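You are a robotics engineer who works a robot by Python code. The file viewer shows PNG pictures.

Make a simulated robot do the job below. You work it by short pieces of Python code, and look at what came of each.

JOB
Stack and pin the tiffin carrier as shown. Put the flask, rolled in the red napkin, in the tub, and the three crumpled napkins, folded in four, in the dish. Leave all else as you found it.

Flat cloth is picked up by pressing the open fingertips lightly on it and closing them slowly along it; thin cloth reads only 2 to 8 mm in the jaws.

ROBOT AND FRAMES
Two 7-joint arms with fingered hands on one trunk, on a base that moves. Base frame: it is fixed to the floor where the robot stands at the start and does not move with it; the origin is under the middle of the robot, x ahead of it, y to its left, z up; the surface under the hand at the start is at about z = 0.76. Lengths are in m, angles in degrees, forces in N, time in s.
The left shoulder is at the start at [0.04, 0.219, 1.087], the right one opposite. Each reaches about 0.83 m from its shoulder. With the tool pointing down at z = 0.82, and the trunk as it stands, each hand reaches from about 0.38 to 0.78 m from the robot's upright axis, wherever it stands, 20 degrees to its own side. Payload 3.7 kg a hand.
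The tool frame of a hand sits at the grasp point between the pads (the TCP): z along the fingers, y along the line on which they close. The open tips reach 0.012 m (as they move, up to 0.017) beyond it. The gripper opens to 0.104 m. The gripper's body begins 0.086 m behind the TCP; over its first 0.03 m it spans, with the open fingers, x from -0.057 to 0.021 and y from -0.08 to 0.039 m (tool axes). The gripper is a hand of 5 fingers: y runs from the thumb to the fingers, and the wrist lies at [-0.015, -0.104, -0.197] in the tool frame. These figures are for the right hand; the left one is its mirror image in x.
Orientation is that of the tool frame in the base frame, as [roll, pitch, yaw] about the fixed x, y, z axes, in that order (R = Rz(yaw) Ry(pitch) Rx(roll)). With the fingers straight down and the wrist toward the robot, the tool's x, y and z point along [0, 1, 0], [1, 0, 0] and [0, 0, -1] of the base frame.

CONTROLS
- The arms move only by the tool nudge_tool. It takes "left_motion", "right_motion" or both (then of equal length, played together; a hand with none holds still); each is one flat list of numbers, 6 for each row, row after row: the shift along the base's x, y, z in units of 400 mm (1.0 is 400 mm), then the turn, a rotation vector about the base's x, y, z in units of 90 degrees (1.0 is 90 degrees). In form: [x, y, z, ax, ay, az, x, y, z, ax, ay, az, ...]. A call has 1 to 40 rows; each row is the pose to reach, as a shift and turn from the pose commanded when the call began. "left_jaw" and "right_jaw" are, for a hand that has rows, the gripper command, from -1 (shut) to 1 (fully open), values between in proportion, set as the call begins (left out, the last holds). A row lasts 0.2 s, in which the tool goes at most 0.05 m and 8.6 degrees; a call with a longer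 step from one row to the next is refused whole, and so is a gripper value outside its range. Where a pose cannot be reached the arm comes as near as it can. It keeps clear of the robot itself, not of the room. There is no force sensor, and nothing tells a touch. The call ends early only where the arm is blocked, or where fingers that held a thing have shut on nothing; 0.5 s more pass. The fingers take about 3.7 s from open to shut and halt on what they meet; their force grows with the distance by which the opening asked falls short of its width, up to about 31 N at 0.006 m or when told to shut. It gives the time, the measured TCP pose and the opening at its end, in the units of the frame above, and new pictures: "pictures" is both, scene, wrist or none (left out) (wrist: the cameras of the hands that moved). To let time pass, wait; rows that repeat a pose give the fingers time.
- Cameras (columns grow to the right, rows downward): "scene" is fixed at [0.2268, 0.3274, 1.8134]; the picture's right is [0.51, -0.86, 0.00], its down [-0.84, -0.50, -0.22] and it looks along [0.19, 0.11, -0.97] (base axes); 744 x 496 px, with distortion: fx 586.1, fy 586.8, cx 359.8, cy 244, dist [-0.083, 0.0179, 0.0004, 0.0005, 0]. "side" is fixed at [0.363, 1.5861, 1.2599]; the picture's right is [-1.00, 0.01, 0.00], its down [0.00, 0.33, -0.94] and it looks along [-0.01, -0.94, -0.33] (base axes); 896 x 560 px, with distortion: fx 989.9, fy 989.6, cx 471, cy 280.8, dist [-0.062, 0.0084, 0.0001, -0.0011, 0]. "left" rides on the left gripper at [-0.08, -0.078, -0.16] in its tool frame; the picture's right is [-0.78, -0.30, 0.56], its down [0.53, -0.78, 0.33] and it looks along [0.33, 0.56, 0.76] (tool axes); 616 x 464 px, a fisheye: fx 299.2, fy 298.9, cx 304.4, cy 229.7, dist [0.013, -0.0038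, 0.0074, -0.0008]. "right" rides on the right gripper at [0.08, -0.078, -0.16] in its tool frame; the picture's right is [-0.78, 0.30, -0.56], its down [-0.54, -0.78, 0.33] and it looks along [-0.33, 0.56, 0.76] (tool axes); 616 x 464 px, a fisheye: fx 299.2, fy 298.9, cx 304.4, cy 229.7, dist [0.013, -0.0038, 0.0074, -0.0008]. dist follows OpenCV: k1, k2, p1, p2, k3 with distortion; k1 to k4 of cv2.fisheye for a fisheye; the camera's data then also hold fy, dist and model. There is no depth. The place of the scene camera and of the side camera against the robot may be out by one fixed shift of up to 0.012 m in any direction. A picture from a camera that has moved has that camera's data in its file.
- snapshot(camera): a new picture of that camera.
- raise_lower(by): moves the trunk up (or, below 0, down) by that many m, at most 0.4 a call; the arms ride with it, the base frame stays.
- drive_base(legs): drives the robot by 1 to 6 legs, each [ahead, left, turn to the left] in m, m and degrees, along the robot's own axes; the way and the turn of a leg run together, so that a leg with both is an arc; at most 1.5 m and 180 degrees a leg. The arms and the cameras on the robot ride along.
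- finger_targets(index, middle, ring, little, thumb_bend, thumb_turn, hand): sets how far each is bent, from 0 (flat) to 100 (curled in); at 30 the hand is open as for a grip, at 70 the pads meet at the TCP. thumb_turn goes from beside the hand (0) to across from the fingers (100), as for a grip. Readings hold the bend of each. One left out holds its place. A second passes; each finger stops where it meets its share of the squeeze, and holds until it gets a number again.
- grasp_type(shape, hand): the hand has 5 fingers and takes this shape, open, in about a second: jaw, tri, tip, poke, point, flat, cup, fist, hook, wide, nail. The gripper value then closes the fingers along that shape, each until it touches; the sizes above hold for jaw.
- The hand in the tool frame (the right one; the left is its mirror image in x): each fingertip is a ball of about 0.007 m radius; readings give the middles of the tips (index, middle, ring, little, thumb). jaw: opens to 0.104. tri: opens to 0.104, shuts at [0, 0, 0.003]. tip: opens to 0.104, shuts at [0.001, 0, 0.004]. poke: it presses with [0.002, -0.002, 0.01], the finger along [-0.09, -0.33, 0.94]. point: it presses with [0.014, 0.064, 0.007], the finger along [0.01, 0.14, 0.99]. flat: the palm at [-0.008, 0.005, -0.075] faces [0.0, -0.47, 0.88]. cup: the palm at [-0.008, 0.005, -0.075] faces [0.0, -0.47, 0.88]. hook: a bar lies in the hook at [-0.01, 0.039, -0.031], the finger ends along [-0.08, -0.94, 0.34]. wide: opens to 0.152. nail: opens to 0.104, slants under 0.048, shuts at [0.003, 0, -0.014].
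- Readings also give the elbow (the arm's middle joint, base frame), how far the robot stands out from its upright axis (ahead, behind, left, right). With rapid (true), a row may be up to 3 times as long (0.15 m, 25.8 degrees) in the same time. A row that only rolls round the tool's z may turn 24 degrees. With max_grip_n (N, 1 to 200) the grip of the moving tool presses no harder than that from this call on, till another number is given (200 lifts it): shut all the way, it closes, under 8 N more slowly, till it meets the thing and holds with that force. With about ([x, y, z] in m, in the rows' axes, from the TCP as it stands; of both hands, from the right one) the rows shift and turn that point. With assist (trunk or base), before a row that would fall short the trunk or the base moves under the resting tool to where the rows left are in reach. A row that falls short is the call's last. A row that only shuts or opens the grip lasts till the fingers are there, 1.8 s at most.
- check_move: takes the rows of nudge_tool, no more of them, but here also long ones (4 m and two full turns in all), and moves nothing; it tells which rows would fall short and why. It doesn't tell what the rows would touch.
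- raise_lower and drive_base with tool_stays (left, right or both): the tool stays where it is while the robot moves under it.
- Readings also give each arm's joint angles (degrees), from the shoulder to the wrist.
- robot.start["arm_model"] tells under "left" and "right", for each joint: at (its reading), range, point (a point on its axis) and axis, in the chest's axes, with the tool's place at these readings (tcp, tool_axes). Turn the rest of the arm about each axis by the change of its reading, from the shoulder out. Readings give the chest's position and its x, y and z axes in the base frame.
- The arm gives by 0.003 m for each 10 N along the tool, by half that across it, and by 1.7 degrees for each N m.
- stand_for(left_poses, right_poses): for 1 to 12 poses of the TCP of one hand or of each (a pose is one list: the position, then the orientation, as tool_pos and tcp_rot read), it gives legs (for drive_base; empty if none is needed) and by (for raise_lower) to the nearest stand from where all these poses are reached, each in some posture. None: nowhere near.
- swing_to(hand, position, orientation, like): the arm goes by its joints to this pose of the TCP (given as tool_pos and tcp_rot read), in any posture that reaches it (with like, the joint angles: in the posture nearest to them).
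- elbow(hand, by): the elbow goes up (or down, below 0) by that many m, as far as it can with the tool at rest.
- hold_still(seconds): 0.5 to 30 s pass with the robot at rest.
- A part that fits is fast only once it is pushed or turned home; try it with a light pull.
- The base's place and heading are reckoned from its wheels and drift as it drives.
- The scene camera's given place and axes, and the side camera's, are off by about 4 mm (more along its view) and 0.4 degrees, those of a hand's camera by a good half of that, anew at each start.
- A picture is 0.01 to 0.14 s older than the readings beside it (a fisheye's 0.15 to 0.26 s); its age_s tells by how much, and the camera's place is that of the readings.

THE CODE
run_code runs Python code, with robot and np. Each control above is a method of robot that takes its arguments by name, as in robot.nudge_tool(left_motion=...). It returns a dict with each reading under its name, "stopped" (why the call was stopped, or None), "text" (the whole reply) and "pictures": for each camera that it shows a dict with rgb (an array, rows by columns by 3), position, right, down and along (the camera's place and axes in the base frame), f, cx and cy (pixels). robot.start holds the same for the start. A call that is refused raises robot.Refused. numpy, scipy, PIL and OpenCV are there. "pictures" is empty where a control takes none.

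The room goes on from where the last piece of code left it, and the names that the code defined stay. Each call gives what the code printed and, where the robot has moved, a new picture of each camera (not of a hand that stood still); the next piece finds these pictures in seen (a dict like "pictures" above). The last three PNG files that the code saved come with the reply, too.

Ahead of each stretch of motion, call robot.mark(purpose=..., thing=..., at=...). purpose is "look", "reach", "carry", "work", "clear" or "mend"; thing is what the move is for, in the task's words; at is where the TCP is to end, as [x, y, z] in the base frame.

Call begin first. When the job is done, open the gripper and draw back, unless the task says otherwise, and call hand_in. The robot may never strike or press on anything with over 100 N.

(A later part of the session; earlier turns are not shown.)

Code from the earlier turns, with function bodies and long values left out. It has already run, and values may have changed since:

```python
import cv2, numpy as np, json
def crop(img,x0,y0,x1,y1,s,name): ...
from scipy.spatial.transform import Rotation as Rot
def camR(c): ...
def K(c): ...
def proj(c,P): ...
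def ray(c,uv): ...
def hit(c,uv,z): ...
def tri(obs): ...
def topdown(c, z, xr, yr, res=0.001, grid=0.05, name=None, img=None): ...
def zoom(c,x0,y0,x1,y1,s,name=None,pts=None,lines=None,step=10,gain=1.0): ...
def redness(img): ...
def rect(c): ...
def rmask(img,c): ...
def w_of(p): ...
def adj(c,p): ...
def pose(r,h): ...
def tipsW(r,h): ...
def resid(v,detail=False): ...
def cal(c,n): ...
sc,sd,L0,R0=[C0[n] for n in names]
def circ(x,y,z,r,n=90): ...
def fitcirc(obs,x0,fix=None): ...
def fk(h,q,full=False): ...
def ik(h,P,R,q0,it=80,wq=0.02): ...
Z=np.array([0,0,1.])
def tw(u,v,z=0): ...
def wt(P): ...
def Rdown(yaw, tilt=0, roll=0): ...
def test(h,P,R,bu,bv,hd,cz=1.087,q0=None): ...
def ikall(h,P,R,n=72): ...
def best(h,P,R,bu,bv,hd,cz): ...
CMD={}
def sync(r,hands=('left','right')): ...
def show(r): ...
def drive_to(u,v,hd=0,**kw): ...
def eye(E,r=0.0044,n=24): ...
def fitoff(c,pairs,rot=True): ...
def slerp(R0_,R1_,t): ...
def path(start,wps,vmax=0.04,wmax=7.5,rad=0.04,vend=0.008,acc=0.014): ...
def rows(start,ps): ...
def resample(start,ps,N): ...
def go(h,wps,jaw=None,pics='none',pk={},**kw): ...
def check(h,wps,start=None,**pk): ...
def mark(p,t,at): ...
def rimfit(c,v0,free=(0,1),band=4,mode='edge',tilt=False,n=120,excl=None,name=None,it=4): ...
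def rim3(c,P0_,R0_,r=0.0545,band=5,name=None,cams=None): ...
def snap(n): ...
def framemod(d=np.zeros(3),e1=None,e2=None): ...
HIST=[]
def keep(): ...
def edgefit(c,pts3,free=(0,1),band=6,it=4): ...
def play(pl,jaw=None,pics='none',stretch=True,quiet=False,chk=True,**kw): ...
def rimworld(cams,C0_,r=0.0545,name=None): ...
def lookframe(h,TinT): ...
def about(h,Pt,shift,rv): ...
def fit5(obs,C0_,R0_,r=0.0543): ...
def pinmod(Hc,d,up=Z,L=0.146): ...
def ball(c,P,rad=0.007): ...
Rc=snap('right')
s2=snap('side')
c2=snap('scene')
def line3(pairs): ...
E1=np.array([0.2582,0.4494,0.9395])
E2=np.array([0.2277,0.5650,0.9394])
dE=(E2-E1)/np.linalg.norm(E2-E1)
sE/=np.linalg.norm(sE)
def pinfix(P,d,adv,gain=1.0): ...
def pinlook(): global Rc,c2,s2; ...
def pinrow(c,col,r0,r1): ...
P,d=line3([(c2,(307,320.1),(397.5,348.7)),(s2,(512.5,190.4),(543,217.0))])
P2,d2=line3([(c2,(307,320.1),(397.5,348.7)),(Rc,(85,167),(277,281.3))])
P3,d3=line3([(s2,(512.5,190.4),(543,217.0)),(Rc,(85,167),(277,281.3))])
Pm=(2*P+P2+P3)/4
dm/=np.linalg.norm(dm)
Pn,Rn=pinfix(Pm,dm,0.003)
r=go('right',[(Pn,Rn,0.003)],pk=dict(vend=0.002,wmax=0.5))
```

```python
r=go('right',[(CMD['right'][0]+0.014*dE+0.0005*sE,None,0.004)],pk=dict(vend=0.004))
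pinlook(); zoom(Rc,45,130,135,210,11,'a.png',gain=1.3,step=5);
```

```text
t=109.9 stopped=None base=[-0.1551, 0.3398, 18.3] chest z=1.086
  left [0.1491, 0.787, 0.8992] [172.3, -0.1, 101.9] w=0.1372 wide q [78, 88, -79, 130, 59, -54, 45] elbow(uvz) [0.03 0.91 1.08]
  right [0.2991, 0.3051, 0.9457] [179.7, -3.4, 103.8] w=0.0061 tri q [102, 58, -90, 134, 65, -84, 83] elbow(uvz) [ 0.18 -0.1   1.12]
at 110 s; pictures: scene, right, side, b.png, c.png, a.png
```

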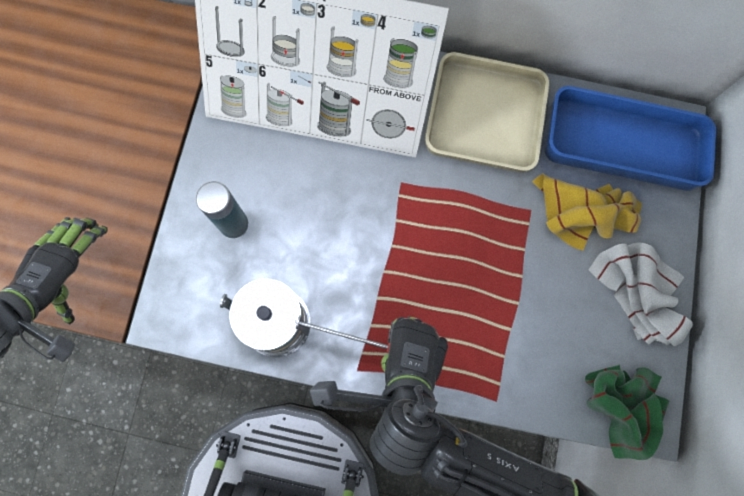

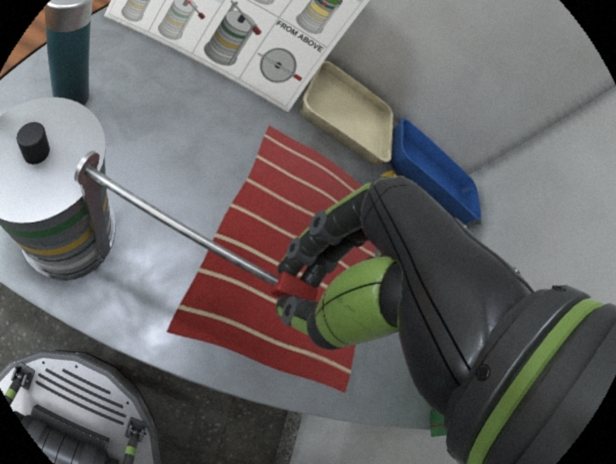

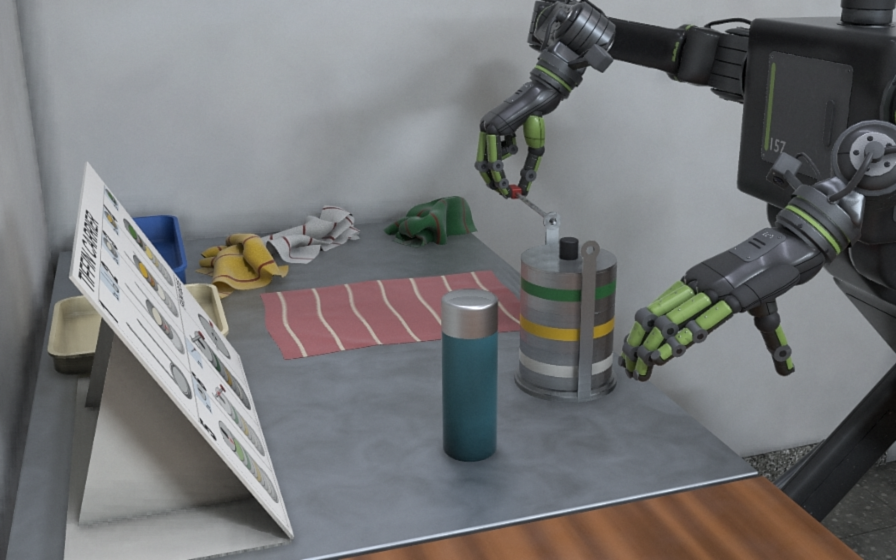

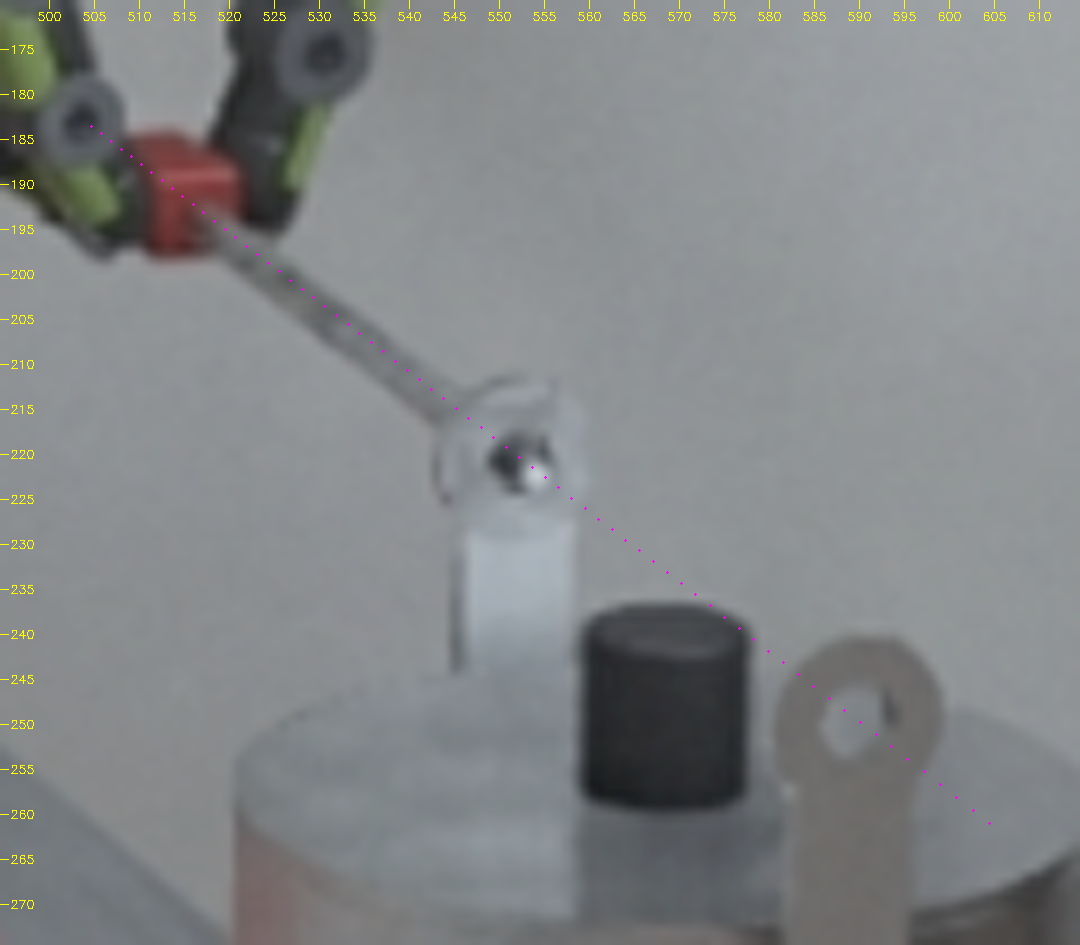

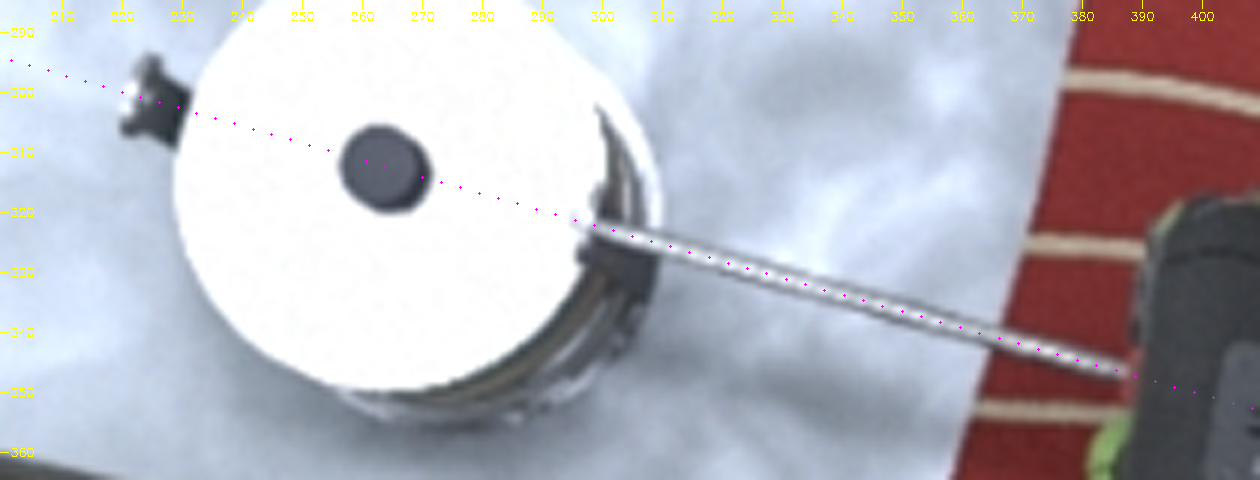

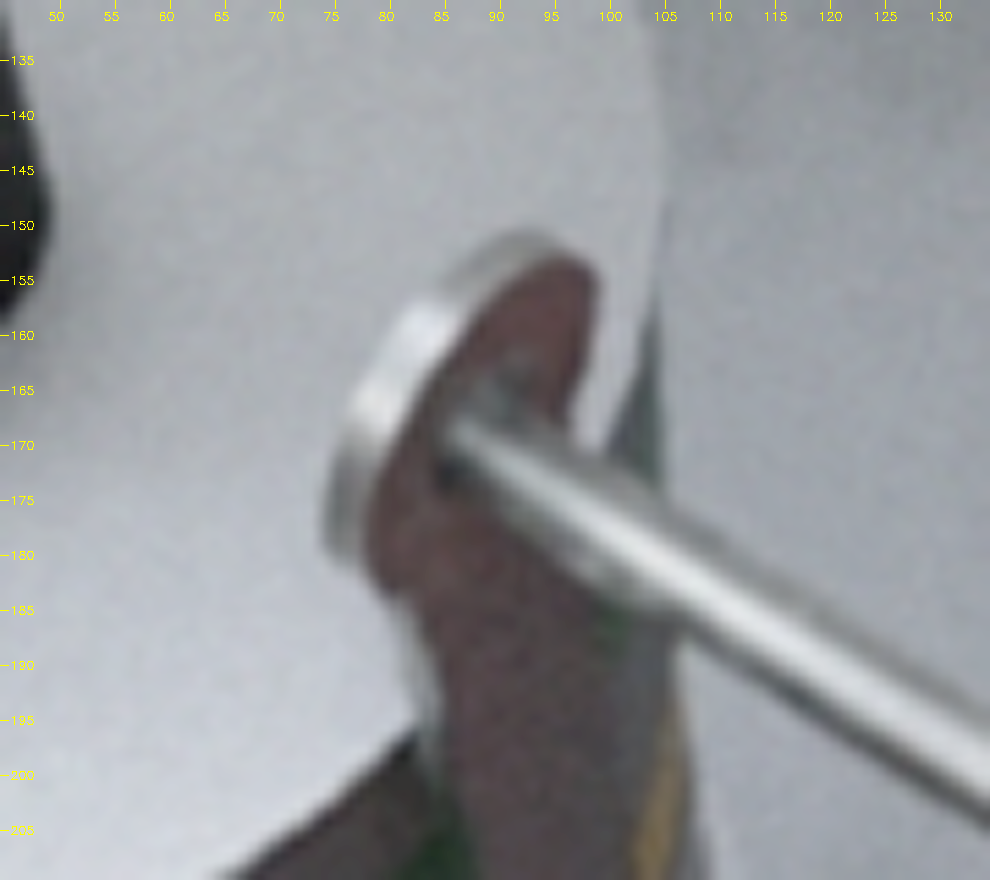

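```python
P=CMD['right'][0]
r=go('right',[(P+0.02*dE+[0,0,0.0009],None,0.008),(P+0.102*dE+[0,0,0.0011],None,0.012)],pk=dict(vend=0.004))
pinlook(); zoom(Rc,40,125,320,320,4.4,'a.png',gain=1.3,step=10);
```

```text
t=112.9 stopped=None base=[-0.1551, 0.3398, 18.3] chest z=1.087
  left [0.1491, 0.7875, 0.899] [172.3, 0.0, 101.9] w=0.1372 wide q [78, 88, -79, 130, 59, -54, 45] elbow(uvz) [0.03 0.91 1.09]
  right [0.2729, 0.4036, 0.9463] [179.8, -3.5, 103.8] w=0.0053 tri q [102, 36, -90, 127, 64, -90, 97] elbow(uvz) [ 0.26 -0.02  1.14]
at 113 s; pictures: scene, right, side, b.png, c.png, a.png
```

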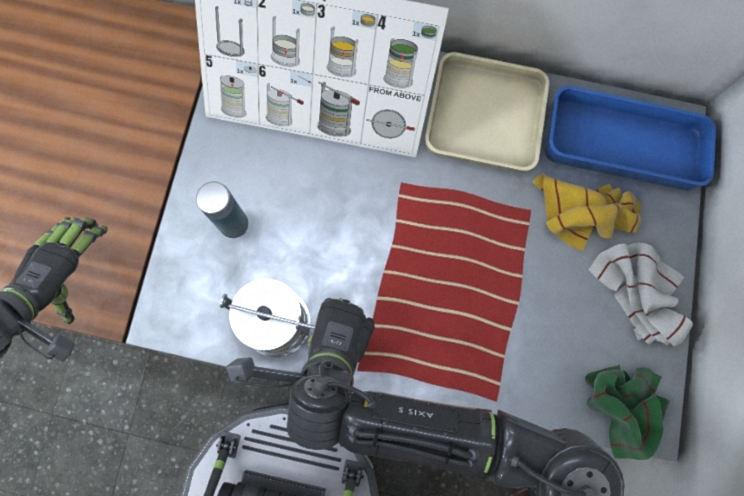

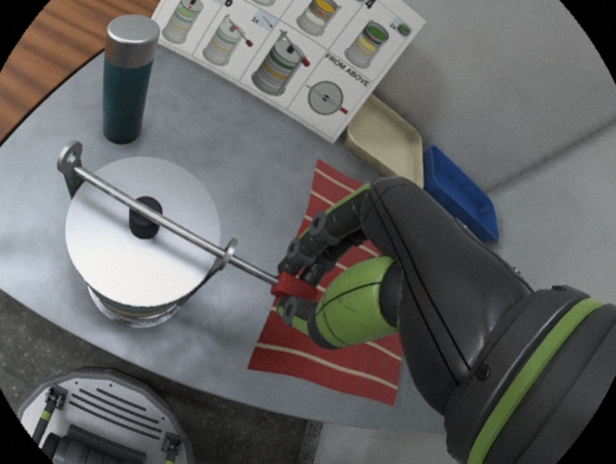

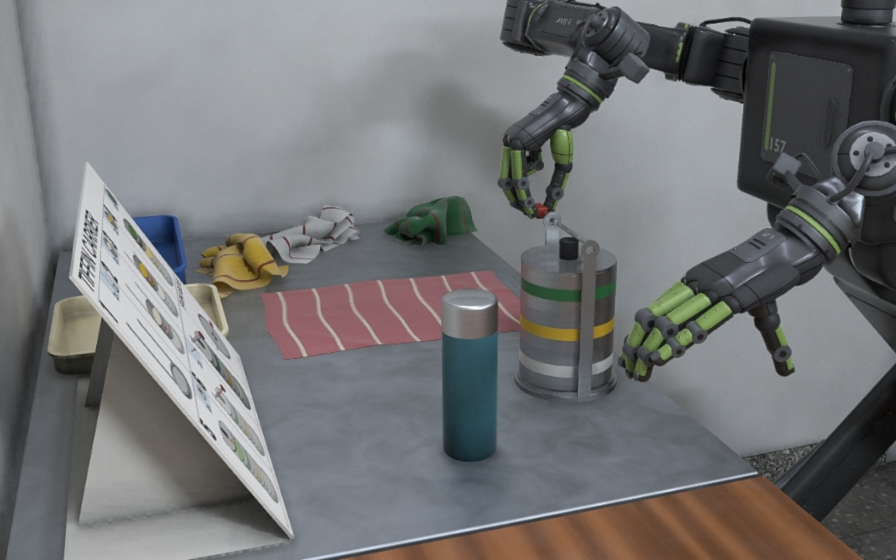

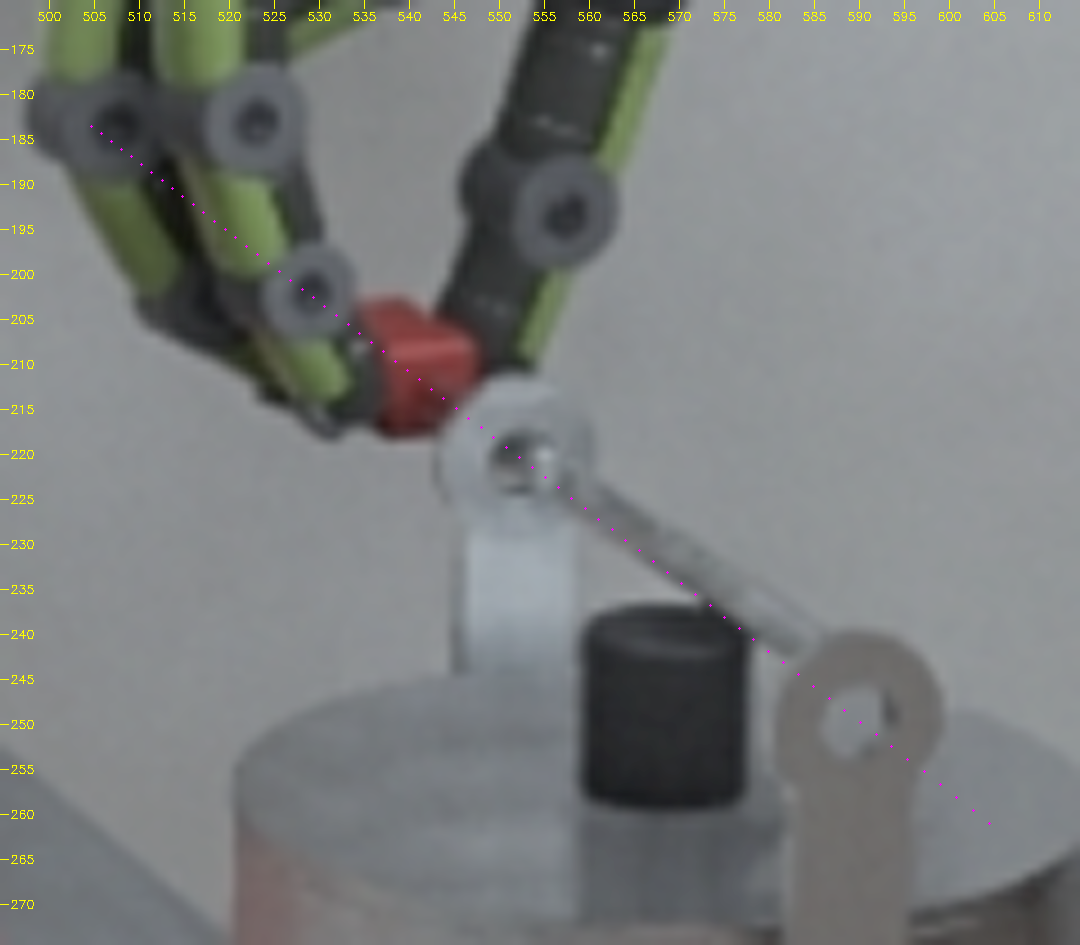

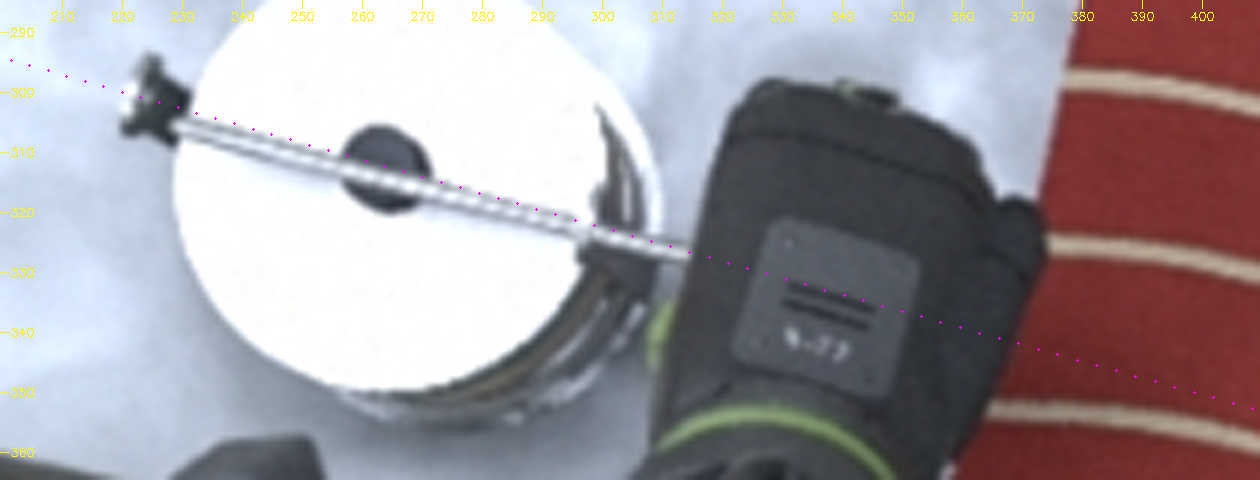

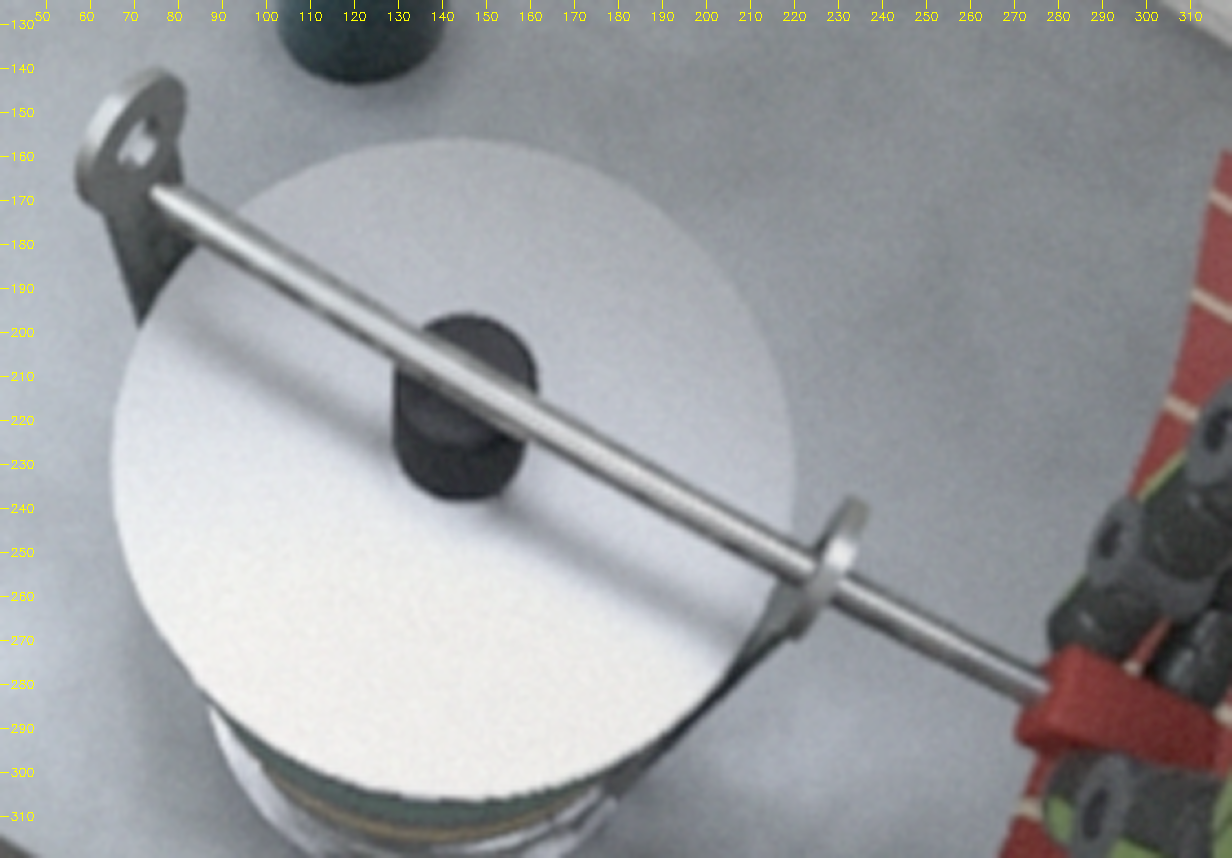

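```python
def rep(P,d): 
    Q=P+d*((E2-P)@dE)/(d@dE); print('   at left eye: ahead %.1f up %.1f'%((Q-E2)@sE*1000,(Q-E2)[2]*1000))
P,d=line3([(c2,(229,305.3),(314,326.8)),(s2,(543,212.2),(583,241))]); rep(P,d)
P2,d2=line3([(c2,(229,305.3),(314,326.8)),(Rc,(80,171),(277,281.7))]); rep(P2,d2)
print('left eye by hand cam',hit(Rc,(71,157.3),0.9394)-(E2-0.002*dE))
Pn,Rn=pinfix(P,d,0.002)
r=go('right',[(Pn,Rn,0.003)],pk=dict(vend=0.002,wmax=0.5)); print(r['right_fingertips'])
pinlook(); zoom(Rc,45,125,135,205,11,'a.png',gain=1.3,step=5);
```

```text
at right eye: ahead -1.3 up 0.9 mm; slope ahead -1.54 up -0.14 deg
   at left eye: ahead -4.5 up 0.6
at right eye: ahead -1.3 up 1.0 mm; slope ahead -1.50 up -0.60 deg
   at left eye: ahead -4.4 up -0.3
left eye by hand cam [-0.0009  0.0036 -0.    ]
t=114.2 stopped=None base=[-0.1551, 0.3398, 18.3] chest z=1.087
  left [0.1491, 0.7873, 0.8991] [172.3, 0.0, 101.9] w=0.1372 wide q [78, 88, -79, 130, 59, -54, 45] elbow(uvz) [0.03 0.91 1.09]
  right [0.2728, 0.4047, 0.9452] [-180.0, -3.6, 102.2] w=0.0046 tri q [101, 35, -90, 127, 64, -91, 99] elbow(uvz) [ 0.27 -0.01  1.14]
[[0.009, 0.0091, 0.0037], [-0.0088, 0.0108, 0.0038], [-0.0251, -0.0051, -0.0657], [-0.0365, -0.0055, -0.0701], [-0.0004, -0.0145, 0.0036]]
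at 114 s; pictures: scene, side, b.png, c.png, a.png
```

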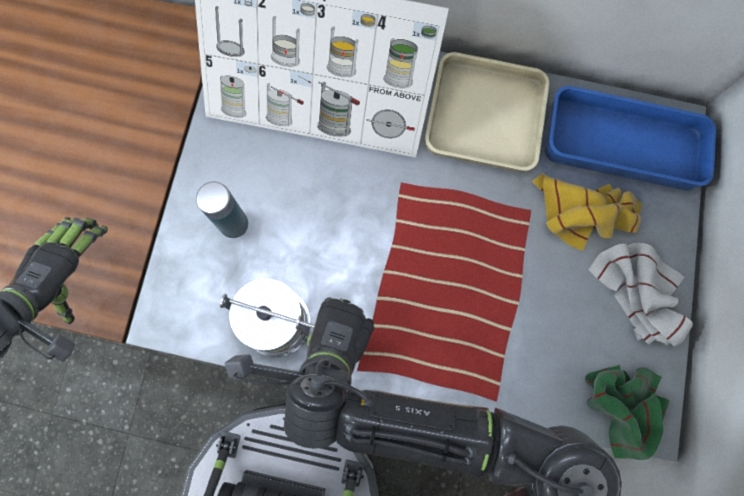

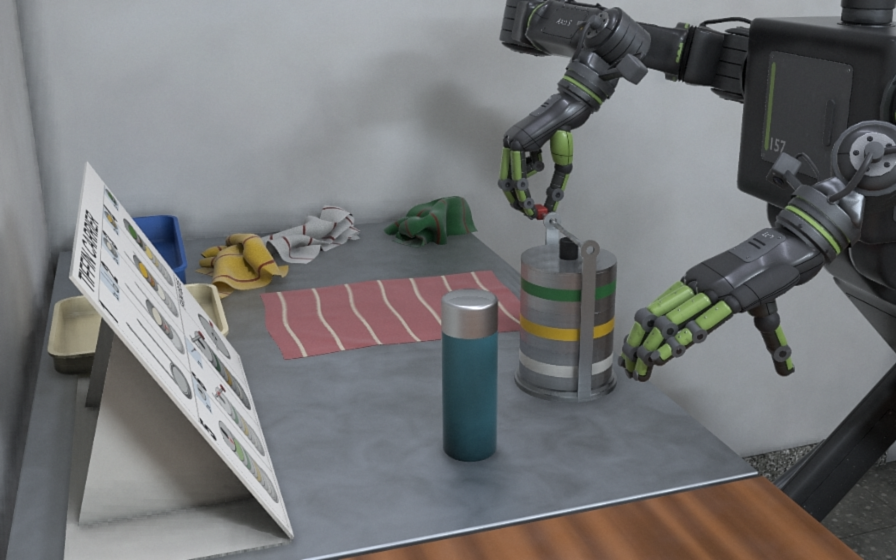

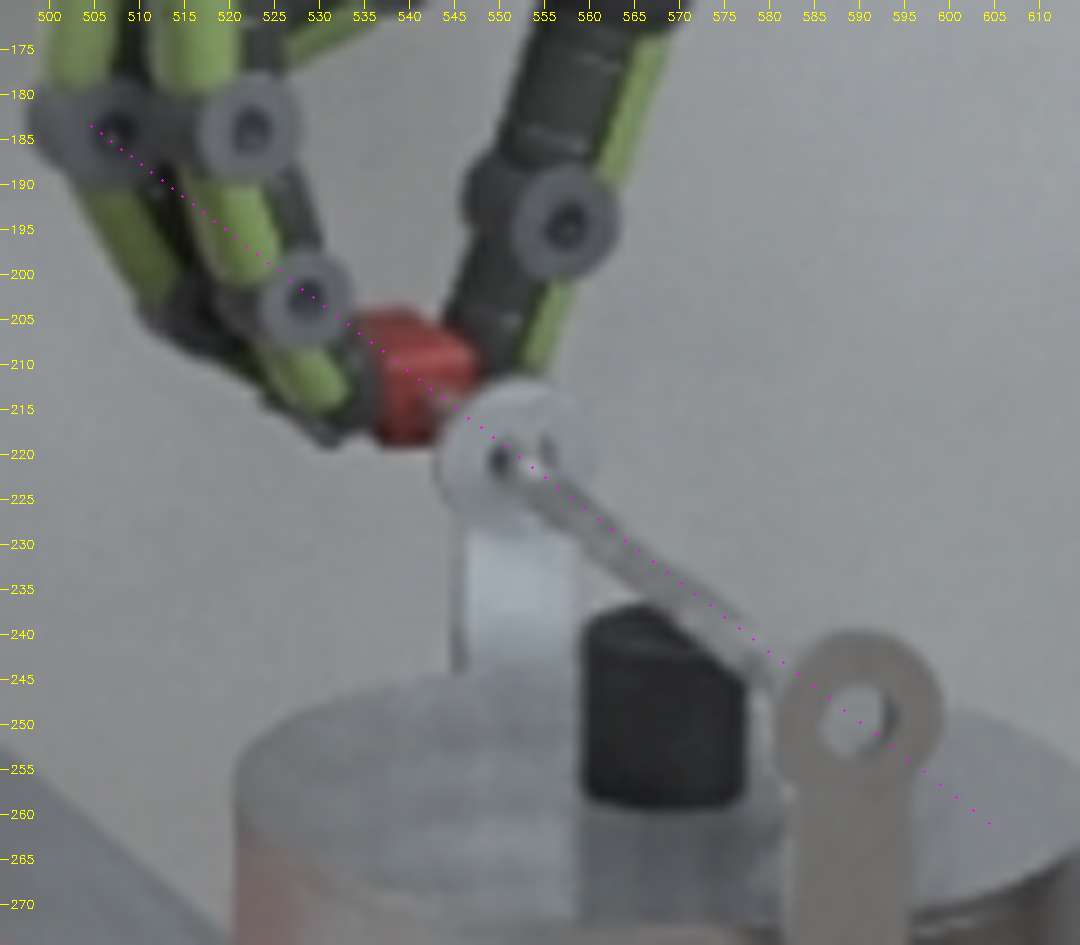

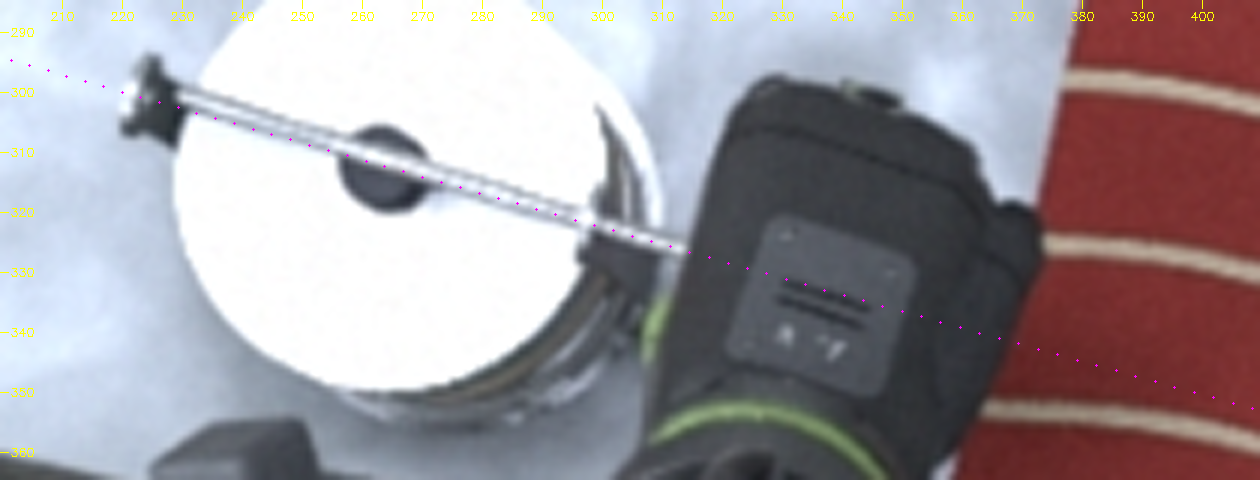

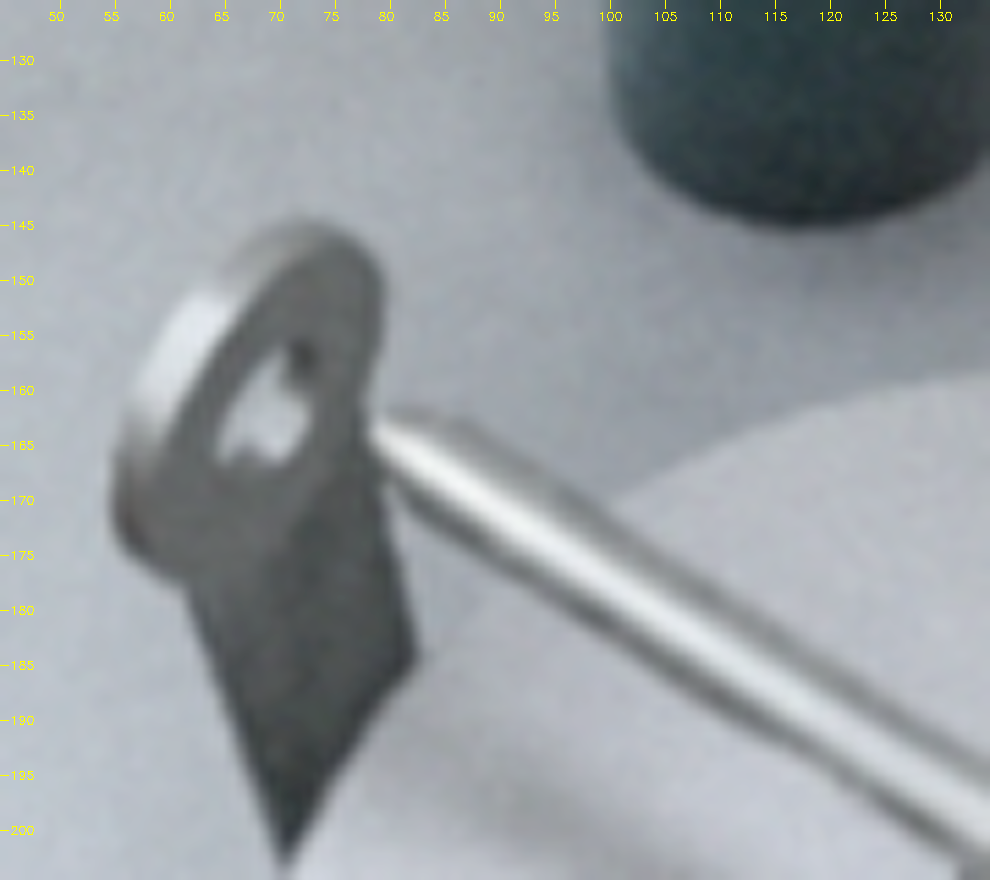

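```python
P,d=line3([(c2,(229,299.8),(314,325.6)),(s2,(542.5,213.3),(579,243.2))]); rep(P,d)
Pn,Rn=pinfix(P,d,0.002,gain=0.5)
r=go('right',[(Pn,Rn,0.002),(Pn+0.010*dE,Rn,0.003)],pk=dict(vend=0.003,wmax=0.5,rad=0.001)); print(r['right_fingertips'])
pinlook(); zoom(Rc,45,125,135,205,11,'a.png',gain=1.3,step=5);
```

```text
at right eye: ahead 1.6 up 0.3 mm; slope ahead 1.11 up 0.15 deg
   at left eye: ahead 3.9 up 0.6
t=115.5 stopped=None base=[-0.1551, 0.3398, 18.3] chest z=1.087
  left [0.1491, 0.7874, 0.899] [172.3, 0.0, 101.9] w=0.1372 wide q [78, 88, -79, 130, 59, -54, 45] elbow(uvz) [0.03 0.91 1.09]
  right [0.2689, 0.4163, 0.9455] [179.6, -3.6, 102.7] w=0.0046 tri q [101, 33, -90, 126, 64, -92, 100] elbow(uvz) [ 0.27 -0.    1.14]
[[0.009, 0.0091, 0.0037], [-0.0088, 0.0108, 0.0038], [-0.0251, -0.0051, -0.0657], [-0.0365, -0.0055, -0.0701], [-0.0004, -0.0145, 0.0036]]
at 116 s; pictures: scene, right, side, b.png, c.png, a.png
```

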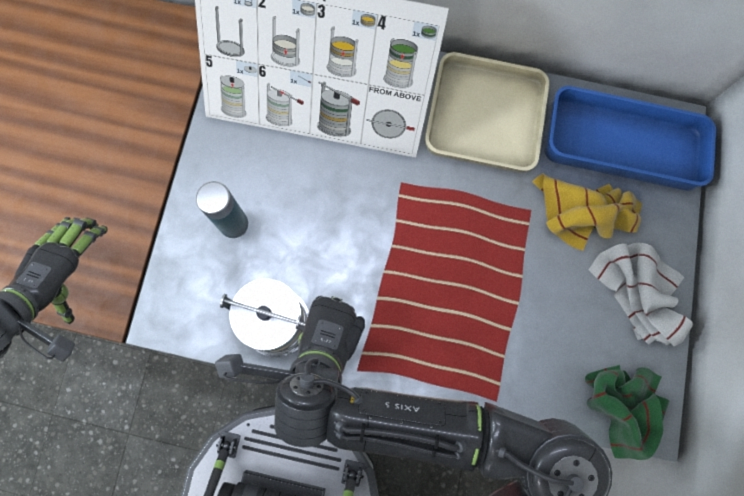

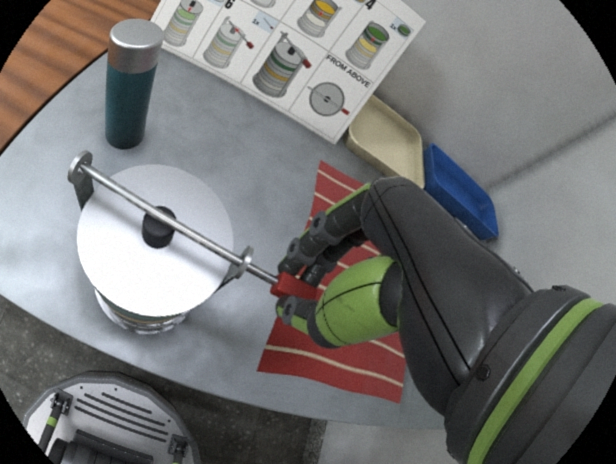

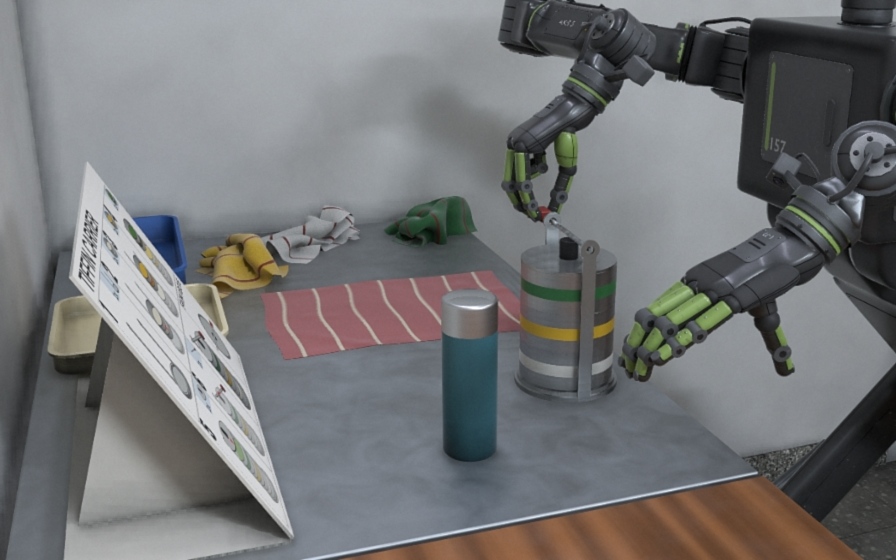

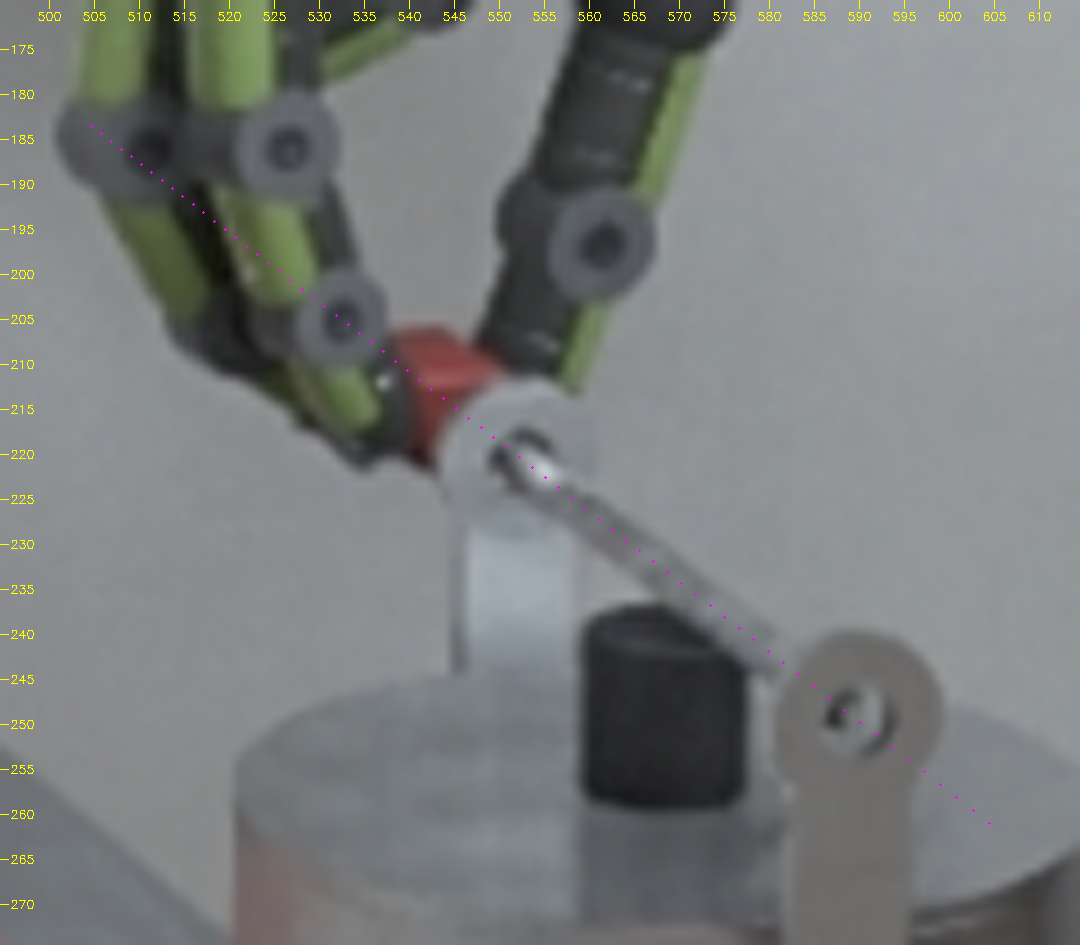

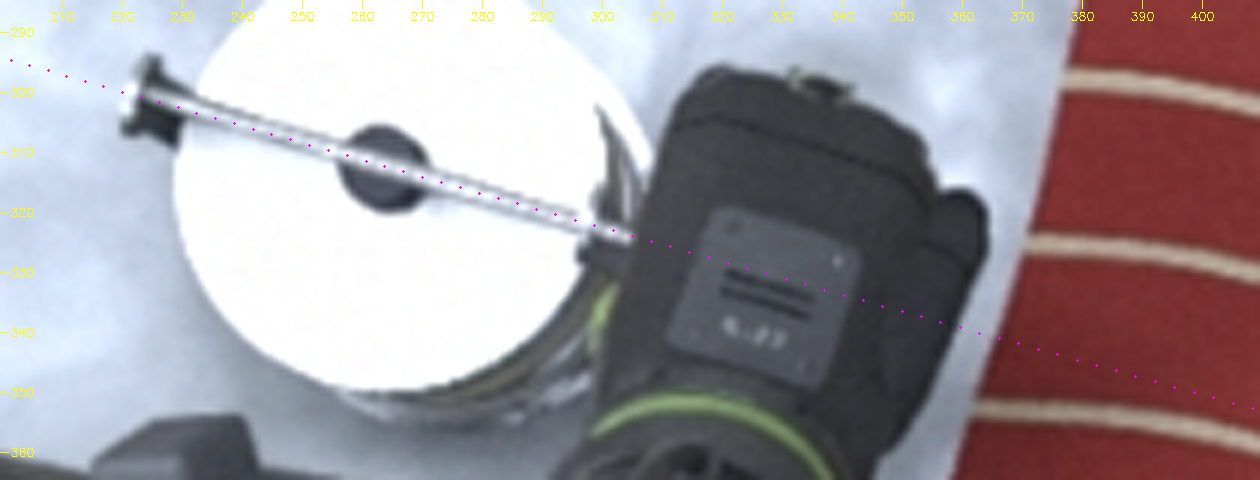

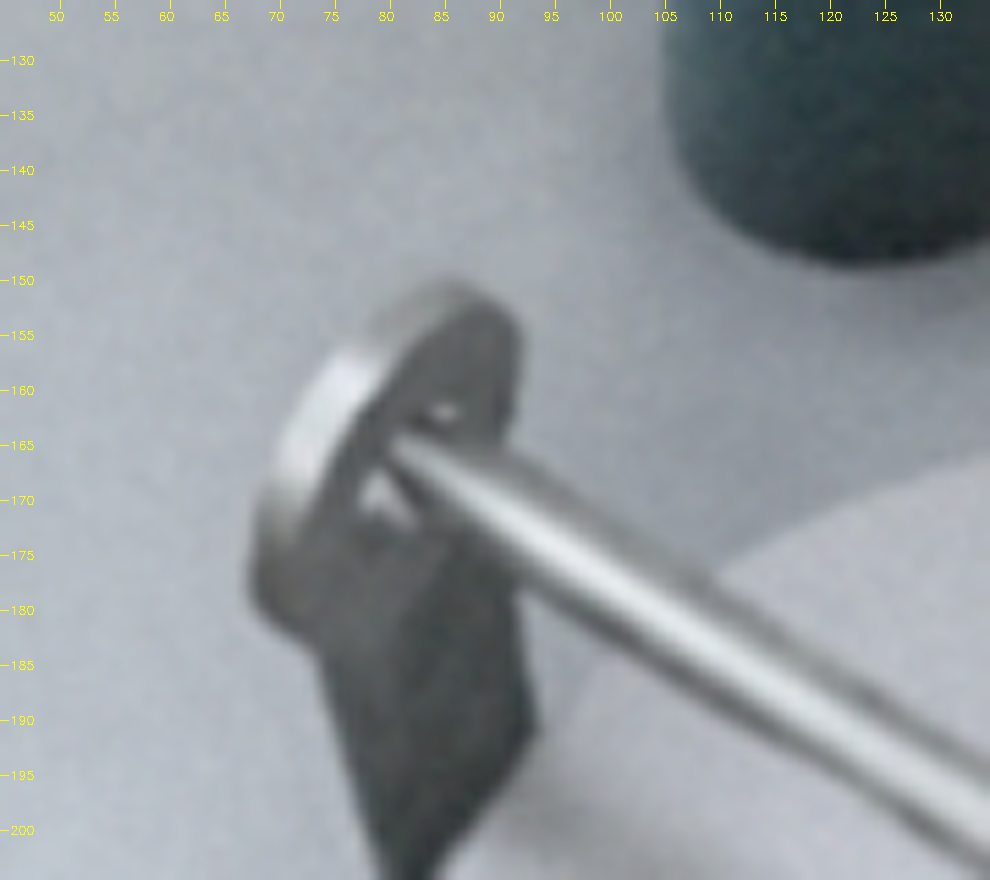

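```python
zoom(Rc,215,230,325,320,9,'a.png',gain=1.4,step=5)
a=hit(Rc,(277,281.7),0.9394); b=hit(Rc,(248,266.3),0.9394); print(a,b,(b-a)@dE)
r=go('right',[(CMD['right'][0]+0.0175*dE,None,0.004)],pk=dict(vend=0.002))
Rc=snap('right'); zoom(Rc,30,120,340,330,4,'b.png',gain=1.4); zoom(snap('side'),495,170,625,285,8,'c.png',gain=1.2,lines=[proj(sd,m) for m in framemod()]);
```

```text
[0.2639 0.4277 0.9394] [0.2585 0.4487 0.9394] 0.021674751608246712
t=116.8 stopped=None base=[-0.1551, 0.3398, 18.3] chest z=1.086
  left [0.1491, 0.7874, 0.8988] [172.3, 0.0, 101.9] w=0.1372 wide q [78, 88, -79, 130, 59, -55, 45] elbow(uvz) [0.03 0.91 1.08]
  right [0.265, 0.4331, 0.945] [179.6, -3.6, 102.6] w=0.0046 tri q [102, 29, -91, 124, 64, -92, 101] elbow(uvz) [0.28 0.02 1.15]
at 117 s; pictures: scene, right, side, a.png, b.png, c.png
```

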